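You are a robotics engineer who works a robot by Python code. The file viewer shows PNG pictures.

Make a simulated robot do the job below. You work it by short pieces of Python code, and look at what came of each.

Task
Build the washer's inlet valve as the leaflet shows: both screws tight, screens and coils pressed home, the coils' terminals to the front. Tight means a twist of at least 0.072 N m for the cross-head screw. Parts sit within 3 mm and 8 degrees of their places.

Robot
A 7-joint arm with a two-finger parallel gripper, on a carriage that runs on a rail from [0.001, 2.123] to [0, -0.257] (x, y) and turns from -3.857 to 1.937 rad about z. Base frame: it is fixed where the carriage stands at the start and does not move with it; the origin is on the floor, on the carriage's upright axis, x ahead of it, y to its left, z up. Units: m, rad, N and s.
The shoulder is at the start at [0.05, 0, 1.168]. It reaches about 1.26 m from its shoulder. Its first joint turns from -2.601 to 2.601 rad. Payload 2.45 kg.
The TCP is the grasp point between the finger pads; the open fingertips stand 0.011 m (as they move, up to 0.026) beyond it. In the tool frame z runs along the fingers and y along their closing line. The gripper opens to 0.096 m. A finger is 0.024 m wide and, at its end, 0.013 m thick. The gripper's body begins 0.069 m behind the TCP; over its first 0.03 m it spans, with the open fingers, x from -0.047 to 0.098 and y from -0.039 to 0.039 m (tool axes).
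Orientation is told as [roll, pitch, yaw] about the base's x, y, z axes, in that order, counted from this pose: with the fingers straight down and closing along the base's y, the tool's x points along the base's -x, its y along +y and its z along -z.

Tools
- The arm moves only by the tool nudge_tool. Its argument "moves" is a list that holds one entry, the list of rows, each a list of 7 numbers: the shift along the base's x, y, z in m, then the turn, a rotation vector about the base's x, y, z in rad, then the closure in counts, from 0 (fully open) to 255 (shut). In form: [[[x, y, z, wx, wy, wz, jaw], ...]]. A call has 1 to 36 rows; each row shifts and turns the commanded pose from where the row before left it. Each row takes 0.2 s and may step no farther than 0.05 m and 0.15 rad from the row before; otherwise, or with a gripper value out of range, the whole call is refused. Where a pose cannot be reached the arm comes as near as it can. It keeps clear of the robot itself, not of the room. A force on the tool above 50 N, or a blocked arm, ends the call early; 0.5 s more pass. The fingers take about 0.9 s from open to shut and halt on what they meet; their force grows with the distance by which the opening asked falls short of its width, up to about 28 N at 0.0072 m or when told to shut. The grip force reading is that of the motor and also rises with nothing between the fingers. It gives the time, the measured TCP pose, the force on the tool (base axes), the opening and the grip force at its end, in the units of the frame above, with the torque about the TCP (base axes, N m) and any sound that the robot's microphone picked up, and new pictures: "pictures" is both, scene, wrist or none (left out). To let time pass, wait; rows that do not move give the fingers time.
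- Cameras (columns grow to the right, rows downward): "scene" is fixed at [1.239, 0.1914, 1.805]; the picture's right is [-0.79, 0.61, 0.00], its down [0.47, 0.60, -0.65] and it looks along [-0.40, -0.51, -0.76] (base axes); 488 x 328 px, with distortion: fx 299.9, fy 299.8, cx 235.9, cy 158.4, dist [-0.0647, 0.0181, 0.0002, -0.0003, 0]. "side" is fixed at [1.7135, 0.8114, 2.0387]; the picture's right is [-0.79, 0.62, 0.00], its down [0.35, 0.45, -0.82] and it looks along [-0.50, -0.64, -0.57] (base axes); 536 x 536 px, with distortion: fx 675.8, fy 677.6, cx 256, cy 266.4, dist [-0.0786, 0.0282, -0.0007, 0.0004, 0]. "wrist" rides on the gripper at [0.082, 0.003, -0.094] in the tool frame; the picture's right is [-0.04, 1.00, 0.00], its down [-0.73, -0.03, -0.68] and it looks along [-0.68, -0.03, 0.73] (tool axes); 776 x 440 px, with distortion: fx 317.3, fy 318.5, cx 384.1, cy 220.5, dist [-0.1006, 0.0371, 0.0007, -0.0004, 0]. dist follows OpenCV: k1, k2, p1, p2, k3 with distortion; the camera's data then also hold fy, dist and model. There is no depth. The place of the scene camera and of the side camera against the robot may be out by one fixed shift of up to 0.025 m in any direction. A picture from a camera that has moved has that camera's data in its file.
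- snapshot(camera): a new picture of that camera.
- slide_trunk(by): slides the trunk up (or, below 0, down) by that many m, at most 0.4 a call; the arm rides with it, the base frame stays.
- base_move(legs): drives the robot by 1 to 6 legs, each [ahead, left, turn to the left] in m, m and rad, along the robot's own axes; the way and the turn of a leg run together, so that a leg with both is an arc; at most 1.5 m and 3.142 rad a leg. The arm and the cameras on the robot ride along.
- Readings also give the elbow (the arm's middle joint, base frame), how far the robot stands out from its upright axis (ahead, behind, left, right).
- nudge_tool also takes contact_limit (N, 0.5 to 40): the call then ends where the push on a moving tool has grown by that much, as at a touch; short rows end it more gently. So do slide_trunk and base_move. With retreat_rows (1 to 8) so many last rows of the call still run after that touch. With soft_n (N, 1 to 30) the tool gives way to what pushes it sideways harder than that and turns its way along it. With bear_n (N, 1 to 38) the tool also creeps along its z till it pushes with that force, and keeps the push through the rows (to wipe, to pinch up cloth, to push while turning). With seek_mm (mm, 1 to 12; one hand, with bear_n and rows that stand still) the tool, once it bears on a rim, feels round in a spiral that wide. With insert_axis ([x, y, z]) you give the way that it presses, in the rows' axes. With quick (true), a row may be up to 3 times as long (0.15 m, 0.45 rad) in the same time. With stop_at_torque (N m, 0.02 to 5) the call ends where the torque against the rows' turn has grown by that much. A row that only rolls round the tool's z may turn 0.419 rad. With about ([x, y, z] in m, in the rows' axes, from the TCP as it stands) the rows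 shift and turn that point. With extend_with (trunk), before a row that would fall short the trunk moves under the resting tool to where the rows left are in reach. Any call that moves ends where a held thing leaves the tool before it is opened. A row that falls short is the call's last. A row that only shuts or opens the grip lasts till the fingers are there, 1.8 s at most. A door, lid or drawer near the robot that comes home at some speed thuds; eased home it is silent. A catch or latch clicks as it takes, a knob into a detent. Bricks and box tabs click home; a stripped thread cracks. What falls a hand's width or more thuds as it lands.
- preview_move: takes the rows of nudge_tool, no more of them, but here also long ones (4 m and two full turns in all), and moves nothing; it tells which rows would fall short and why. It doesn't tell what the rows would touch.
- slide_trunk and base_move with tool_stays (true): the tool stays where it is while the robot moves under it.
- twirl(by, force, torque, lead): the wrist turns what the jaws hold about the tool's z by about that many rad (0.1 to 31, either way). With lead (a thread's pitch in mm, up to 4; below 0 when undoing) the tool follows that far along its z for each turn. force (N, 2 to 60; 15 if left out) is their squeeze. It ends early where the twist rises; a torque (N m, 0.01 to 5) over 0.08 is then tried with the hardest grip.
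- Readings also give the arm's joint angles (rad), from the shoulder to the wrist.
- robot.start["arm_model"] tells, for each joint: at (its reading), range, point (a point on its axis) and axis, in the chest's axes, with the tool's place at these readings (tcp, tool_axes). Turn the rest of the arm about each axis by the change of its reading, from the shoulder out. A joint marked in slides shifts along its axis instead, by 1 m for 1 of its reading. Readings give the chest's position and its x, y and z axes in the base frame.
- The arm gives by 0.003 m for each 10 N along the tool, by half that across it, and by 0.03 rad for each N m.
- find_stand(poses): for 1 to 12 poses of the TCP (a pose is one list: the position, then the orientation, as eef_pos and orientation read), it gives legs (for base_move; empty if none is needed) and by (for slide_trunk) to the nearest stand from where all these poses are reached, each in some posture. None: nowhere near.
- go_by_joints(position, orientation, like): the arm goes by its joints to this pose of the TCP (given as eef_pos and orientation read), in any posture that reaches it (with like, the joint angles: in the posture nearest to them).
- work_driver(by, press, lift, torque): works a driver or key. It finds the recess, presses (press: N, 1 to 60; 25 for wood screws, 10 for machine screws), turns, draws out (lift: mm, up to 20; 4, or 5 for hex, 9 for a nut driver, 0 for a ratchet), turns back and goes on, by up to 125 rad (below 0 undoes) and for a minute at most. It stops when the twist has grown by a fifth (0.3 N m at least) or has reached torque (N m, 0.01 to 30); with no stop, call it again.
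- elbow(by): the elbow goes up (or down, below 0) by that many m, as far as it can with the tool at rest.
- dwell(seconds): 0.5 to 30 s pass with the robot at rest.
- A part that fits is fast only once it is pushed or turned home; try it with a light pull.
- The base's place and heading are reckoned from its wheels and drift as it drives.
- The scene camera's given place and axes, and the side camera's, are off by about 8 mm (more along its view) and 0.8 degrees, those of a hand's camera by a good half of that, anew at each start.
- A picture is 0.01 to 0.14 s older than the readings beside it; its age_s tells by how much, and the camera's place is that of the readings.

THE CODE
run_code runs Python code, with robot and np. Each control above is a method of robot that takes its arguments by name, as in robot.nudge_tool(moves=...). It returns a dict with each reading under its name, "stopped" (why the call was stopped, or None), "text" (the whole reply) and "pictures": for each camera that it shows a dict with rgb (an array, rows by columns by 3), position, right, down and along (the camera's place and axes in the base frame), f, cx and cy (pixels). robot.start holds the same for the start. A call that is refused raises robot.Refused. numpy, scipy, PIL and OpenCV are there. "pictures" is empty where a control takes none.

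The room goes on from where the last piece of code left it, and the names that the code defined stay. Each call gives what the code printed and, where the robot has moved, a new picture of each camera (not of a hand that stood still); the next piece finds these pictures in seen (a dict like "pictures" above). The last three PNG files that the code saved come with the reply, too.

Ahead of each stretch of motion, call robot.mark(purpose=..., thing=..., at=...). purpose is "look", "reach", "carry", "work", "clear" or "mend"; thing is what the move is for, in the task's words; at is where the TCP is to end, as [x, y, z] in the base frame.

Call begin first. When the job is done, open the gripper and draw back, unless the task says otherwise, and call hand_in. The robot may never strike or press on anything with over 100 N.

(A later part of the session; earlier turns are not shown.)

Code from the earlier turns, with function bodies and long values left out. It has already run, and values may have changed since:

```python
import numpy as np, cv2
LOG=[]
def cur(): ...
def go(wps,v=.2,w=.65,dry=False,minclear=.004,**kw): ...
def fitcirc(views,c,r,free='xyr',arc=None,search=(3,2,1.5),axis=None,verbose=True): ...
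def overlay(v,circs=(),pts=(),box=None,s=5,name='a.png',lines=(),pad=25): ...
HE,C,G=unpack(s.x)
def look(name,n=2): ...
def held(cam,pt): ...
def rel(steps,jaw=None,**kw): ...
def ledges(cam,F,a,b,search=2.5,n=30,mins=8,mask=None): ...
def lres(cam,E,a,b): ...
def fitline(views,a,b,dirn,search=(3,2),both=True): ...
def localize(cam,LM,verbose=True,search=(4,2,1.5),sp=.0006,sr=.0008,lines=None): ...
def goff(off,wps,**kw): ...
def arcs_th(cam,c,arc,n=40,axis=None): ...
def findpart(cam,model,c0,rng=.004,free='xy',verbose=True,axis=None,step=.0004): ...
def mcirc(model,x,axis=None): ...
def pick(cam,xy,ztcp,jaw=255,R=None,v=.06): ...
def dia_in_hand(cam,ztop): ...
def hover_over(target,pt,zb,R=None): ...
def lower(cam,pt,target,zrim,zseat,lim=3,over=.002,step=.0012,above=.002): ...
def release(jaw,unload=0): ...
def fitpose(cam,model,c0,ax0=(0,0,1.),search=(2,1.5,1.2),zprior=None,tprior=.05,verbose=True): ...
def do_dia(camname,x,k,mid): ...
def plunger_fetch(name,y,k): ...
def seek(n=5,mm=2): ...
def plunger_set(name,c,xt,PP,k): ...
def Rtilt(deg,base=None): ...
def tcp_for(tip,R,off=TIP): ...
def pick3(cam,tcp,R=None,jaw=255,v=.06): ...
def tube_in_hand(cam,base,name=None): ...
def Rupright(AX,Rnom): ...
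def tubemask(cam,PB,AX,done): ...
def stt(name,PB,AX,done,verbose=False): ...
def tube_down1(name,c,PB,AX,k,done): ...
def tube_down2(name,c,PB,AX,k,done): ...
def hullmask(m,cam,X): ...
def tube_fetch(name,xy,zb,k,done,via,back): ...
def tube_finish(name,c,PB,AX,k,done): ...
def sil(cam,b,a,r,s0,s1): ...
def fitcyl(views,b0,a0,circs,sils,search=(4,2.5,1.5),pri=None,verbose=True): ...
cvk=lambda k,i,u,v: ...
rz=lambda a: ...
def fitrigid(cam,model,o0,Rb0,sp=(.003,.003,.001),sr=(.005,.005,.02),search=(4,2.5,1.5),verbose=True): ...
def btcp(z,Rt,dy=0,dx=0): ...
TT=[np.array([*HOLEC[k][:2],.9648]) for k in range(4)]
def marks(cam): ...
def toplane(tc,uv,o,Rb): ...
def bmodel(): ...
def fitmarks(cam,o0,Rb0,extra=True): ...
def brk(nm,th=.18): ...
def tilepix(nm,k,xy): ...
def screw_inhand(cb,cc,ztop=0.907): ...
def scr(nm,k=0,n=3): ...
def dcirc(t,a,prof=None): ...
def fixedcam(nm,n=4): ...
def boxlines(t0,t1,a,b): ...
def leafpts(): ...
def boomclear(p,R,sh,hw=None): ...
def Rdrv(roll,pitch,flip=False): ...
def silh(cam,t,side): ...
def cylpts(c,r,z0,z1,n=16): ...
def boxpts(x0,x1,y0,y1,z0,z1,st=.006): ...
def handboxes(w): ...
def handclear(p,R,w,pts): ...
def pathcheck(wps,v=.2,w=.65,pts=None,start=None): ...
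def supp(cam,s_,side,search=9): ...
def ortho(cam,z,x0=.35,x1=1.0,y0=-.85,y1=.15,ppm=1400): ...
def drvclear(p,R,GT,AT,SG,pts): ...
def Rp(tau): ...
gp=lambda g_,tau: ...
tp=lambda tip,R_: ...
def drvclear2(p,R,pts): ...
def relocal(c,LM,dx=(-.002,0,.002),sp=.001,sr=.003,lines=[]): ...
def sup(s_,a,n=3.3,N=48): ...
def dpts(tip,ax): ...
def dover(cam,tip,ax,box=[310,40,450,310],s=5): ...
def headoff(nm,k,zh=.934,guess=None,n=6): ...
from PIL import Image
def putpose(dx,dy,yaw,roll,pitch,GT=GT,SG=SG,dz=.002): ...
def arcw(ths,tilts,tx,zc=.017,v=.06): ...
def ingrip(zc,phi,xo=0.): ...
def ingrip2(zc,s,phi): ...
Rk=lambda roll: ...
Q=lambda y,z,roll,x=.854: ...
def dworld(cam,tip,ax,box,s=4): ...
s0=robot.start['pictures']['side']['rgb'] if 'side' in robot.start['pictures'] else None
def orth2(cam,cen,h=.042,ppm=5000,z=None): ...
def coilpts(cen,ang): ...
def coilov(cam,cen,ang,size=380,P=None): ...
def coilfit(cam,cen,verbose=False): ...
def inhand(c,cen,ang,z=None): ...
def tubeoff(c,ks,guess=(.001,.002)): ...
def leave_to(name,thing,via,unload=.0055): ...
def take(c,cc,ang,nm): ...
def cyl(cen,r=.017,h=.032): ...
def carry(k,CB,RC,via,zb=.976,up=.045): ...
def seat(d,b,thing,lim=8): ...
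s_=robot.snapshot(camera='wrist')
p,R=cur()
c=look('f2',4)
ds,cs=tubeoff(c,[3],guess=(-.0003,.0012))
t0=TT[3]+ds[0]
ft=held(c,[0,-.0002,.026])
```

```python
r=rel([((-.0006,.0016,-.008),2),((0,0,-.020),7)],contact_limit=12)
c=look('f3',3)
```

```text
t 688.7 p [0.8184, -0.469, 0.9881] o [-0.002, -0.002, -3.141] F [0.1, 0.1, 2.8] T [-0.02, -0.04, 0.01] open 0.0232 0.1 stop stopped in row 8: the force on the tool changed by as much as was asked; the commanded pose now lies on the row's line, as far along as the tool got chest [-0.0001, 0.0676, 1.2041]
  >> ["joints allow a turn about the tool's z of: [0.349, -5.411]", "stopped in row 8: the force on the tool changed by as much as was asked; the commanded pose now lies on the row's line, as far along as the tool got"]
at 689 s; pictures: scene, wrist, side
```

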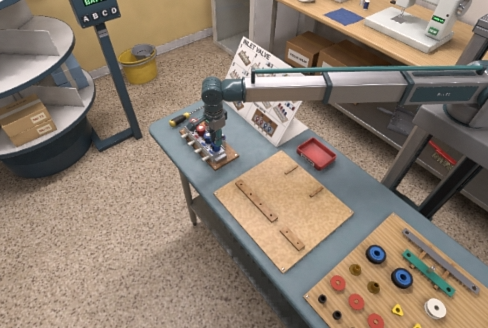

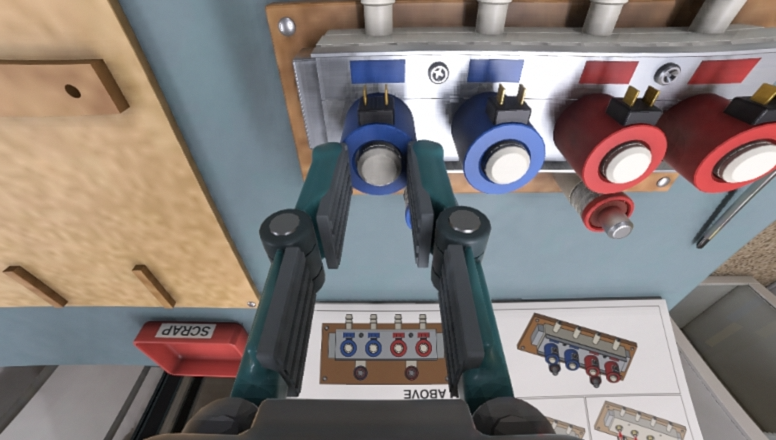

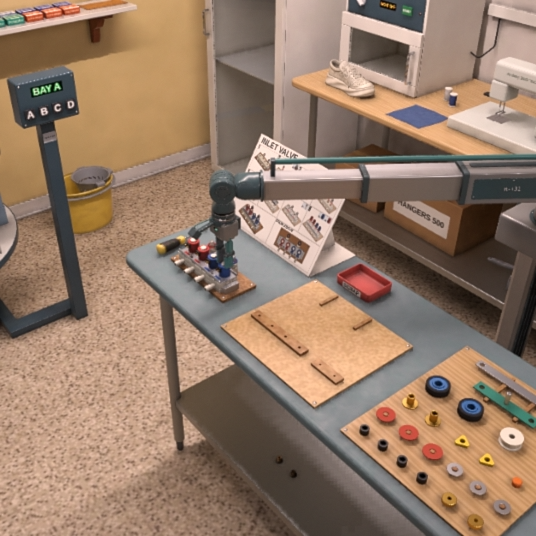

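```python
p,R=cur()
robot.mark(purpose='clear',thing='inlet valve',at=[.83,-.45,1.11])
r=go([(p+[0,0,.035],R,None,.1),([.83,-.45,1.11],R,0,.16)])
c=look('end2',6); ims=[]
for k in range(4):
    q,_=fitcirc([c],np.r_[TT[k][:2]+[0,.001],.9595],.0168,free='xy',search=(4,2,1.5),verbose=False); print(k,((q-TT[k])[:2]*1000).round(1)); ims.append(coilov(c,q,0,340))
Image.fromarray(np.vstack([cv2.resize(c['rgb'][0:180,340:680],None,fx=4,fy=4,interpolation=cv2.INTER_CUBIC),np.hstack(ims[::-1])])).save('a.png')
s1=robot.snapshot(camera='side')['pictures']['side']['rgb']
Image.fromarray(np.hstack([cv2.resize(x[110:536,110:536],None,fx=1.8,fy=1.8,interpolation=cv2.INTER_CUBIC) for x in (s0,s1)])).save('b.png')
print([ (l['time_s'],x) for l in LOG if 'text' in l for x in l['text'].split('\n') if 'heard' in x])
```

```text
t 690.6 p [0.8283, -0.4506, 1.107] o [0.0, -0.002, -3.141] F [0.0, -0.4, -0.1] T [0.0, -0.02, -0.04] open 0.0959 0.1 stop None chest [0.0001, 0.0675, 1.2043]
  >> ["joints allow a turn about the tool's z of: [0.349, -5.411]"]
0 [-1.3  1.6]
1 [-1.3  1.5]
2 [-1.1  1.6]
3 [-1.   1.8]
[(74.3, 'heard: snap'), (78.5, 'heard: pop'), (86.4, 'heard: snap'), (90.2, 'heard: snap'), (640.6, 'heard: snap'), (654.6, 'heard: snap'), (666.5, 'heard: snap'), (678.6, 'heard: snap'), (679.4, 'heard: pop'), (685.1, 'heard: snap')]
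at 691 s; pictures: scene, wrist, side, a.png, b.png
```

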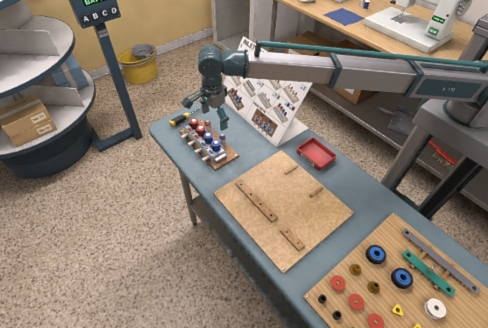

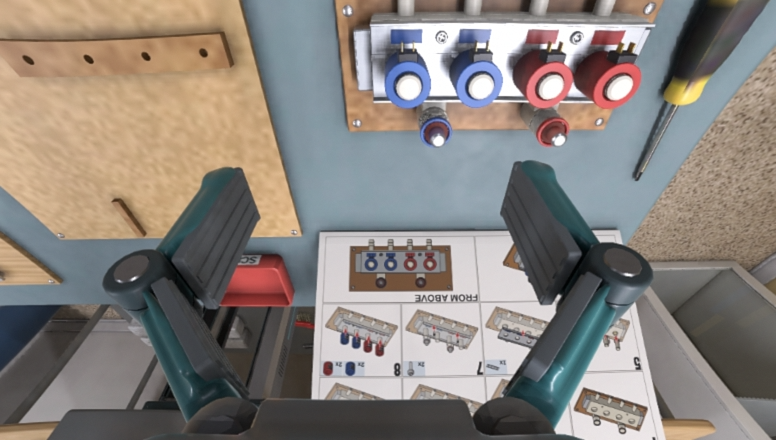

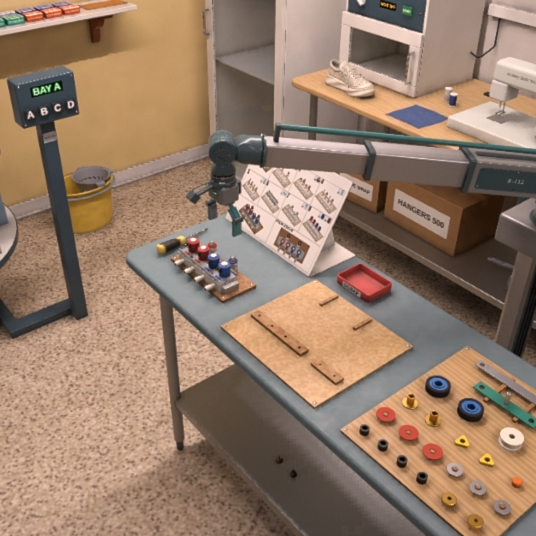

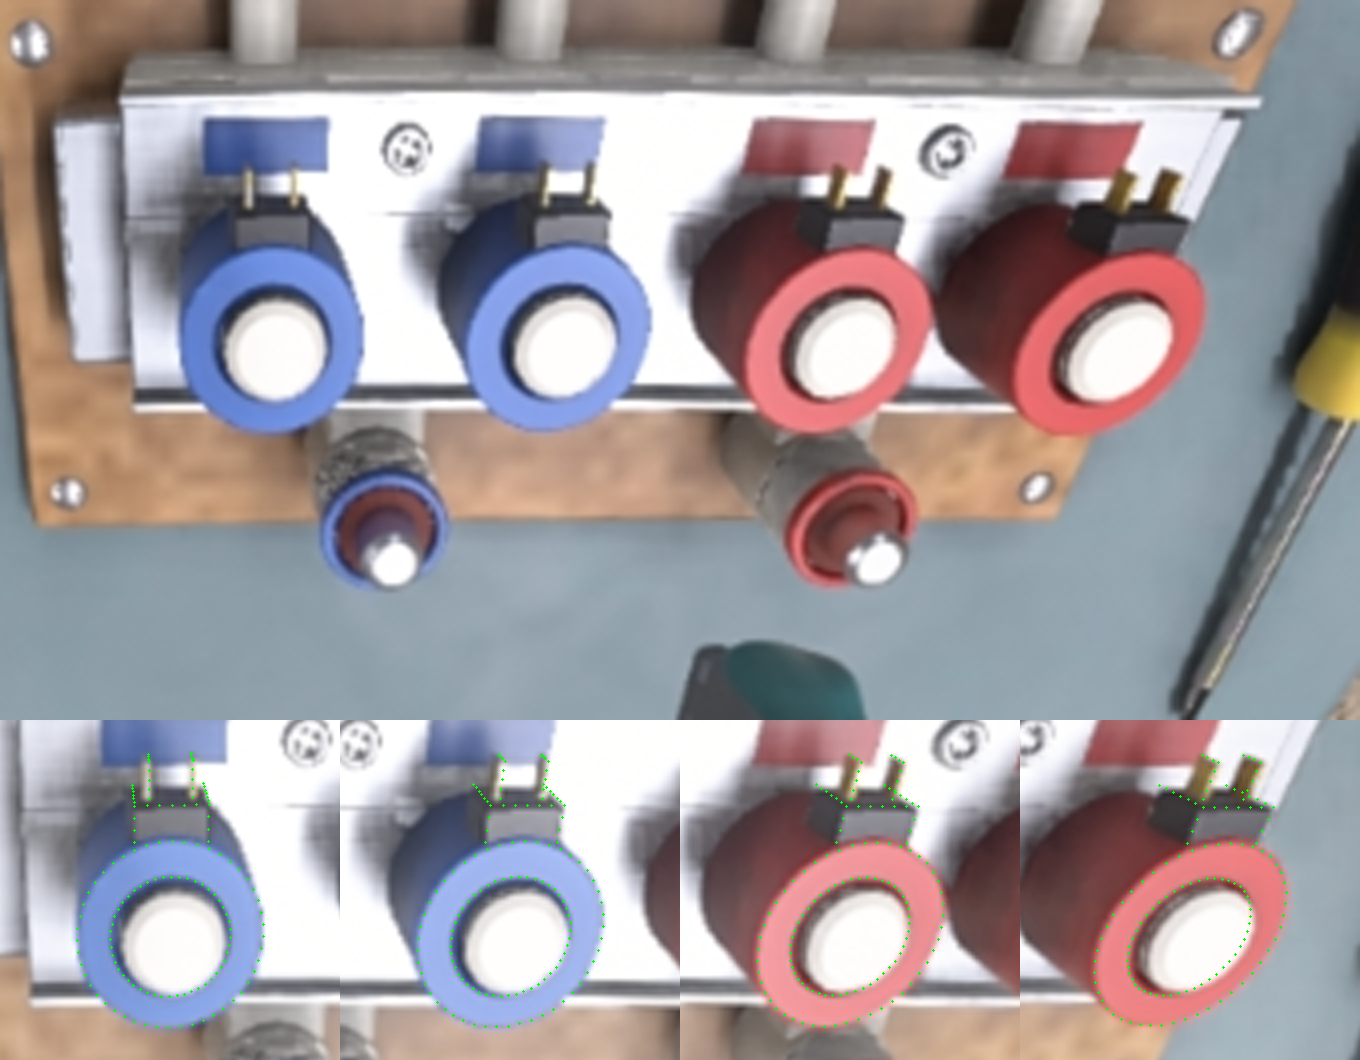

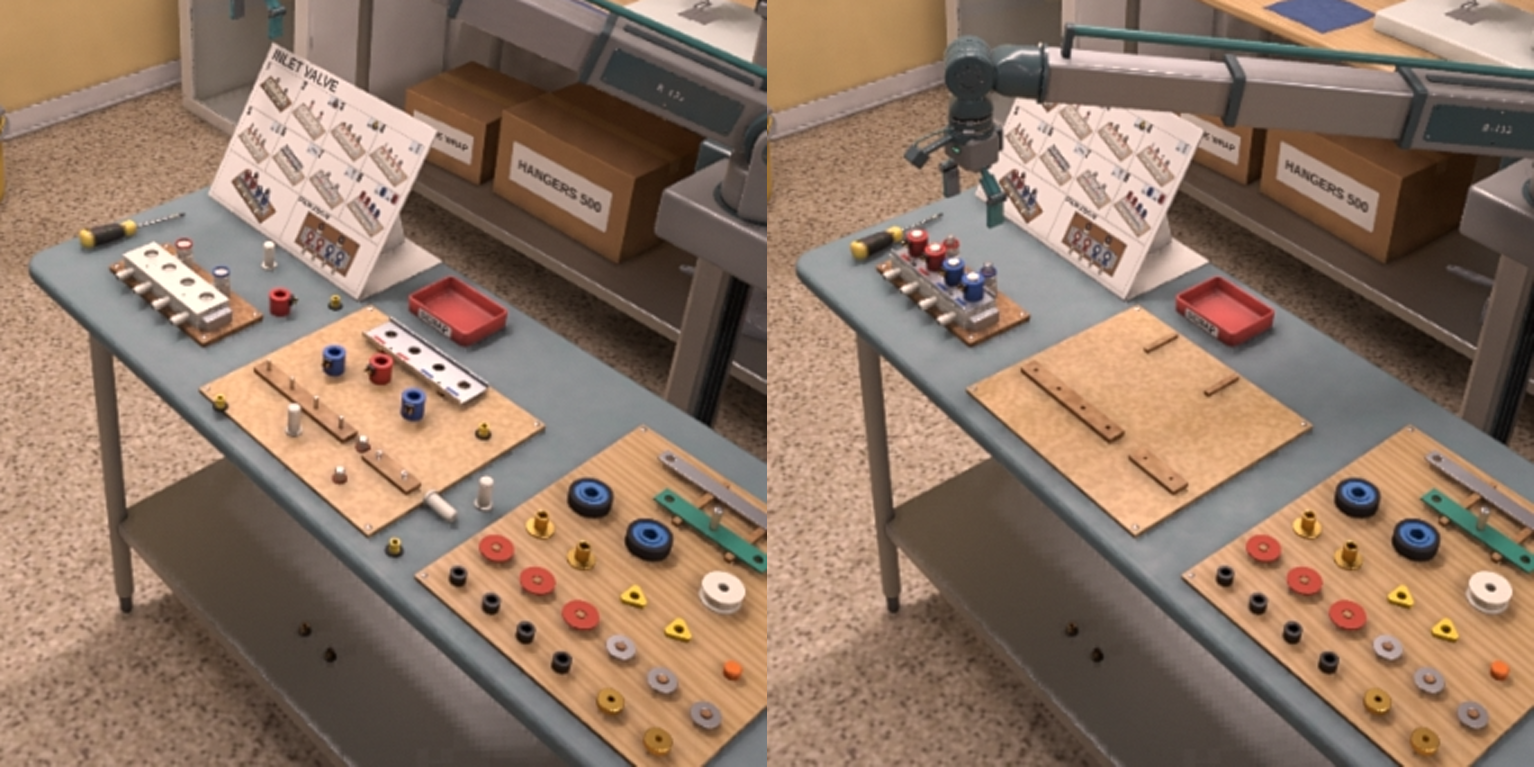

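Request:
hand_in()

```text
Handed in.
```

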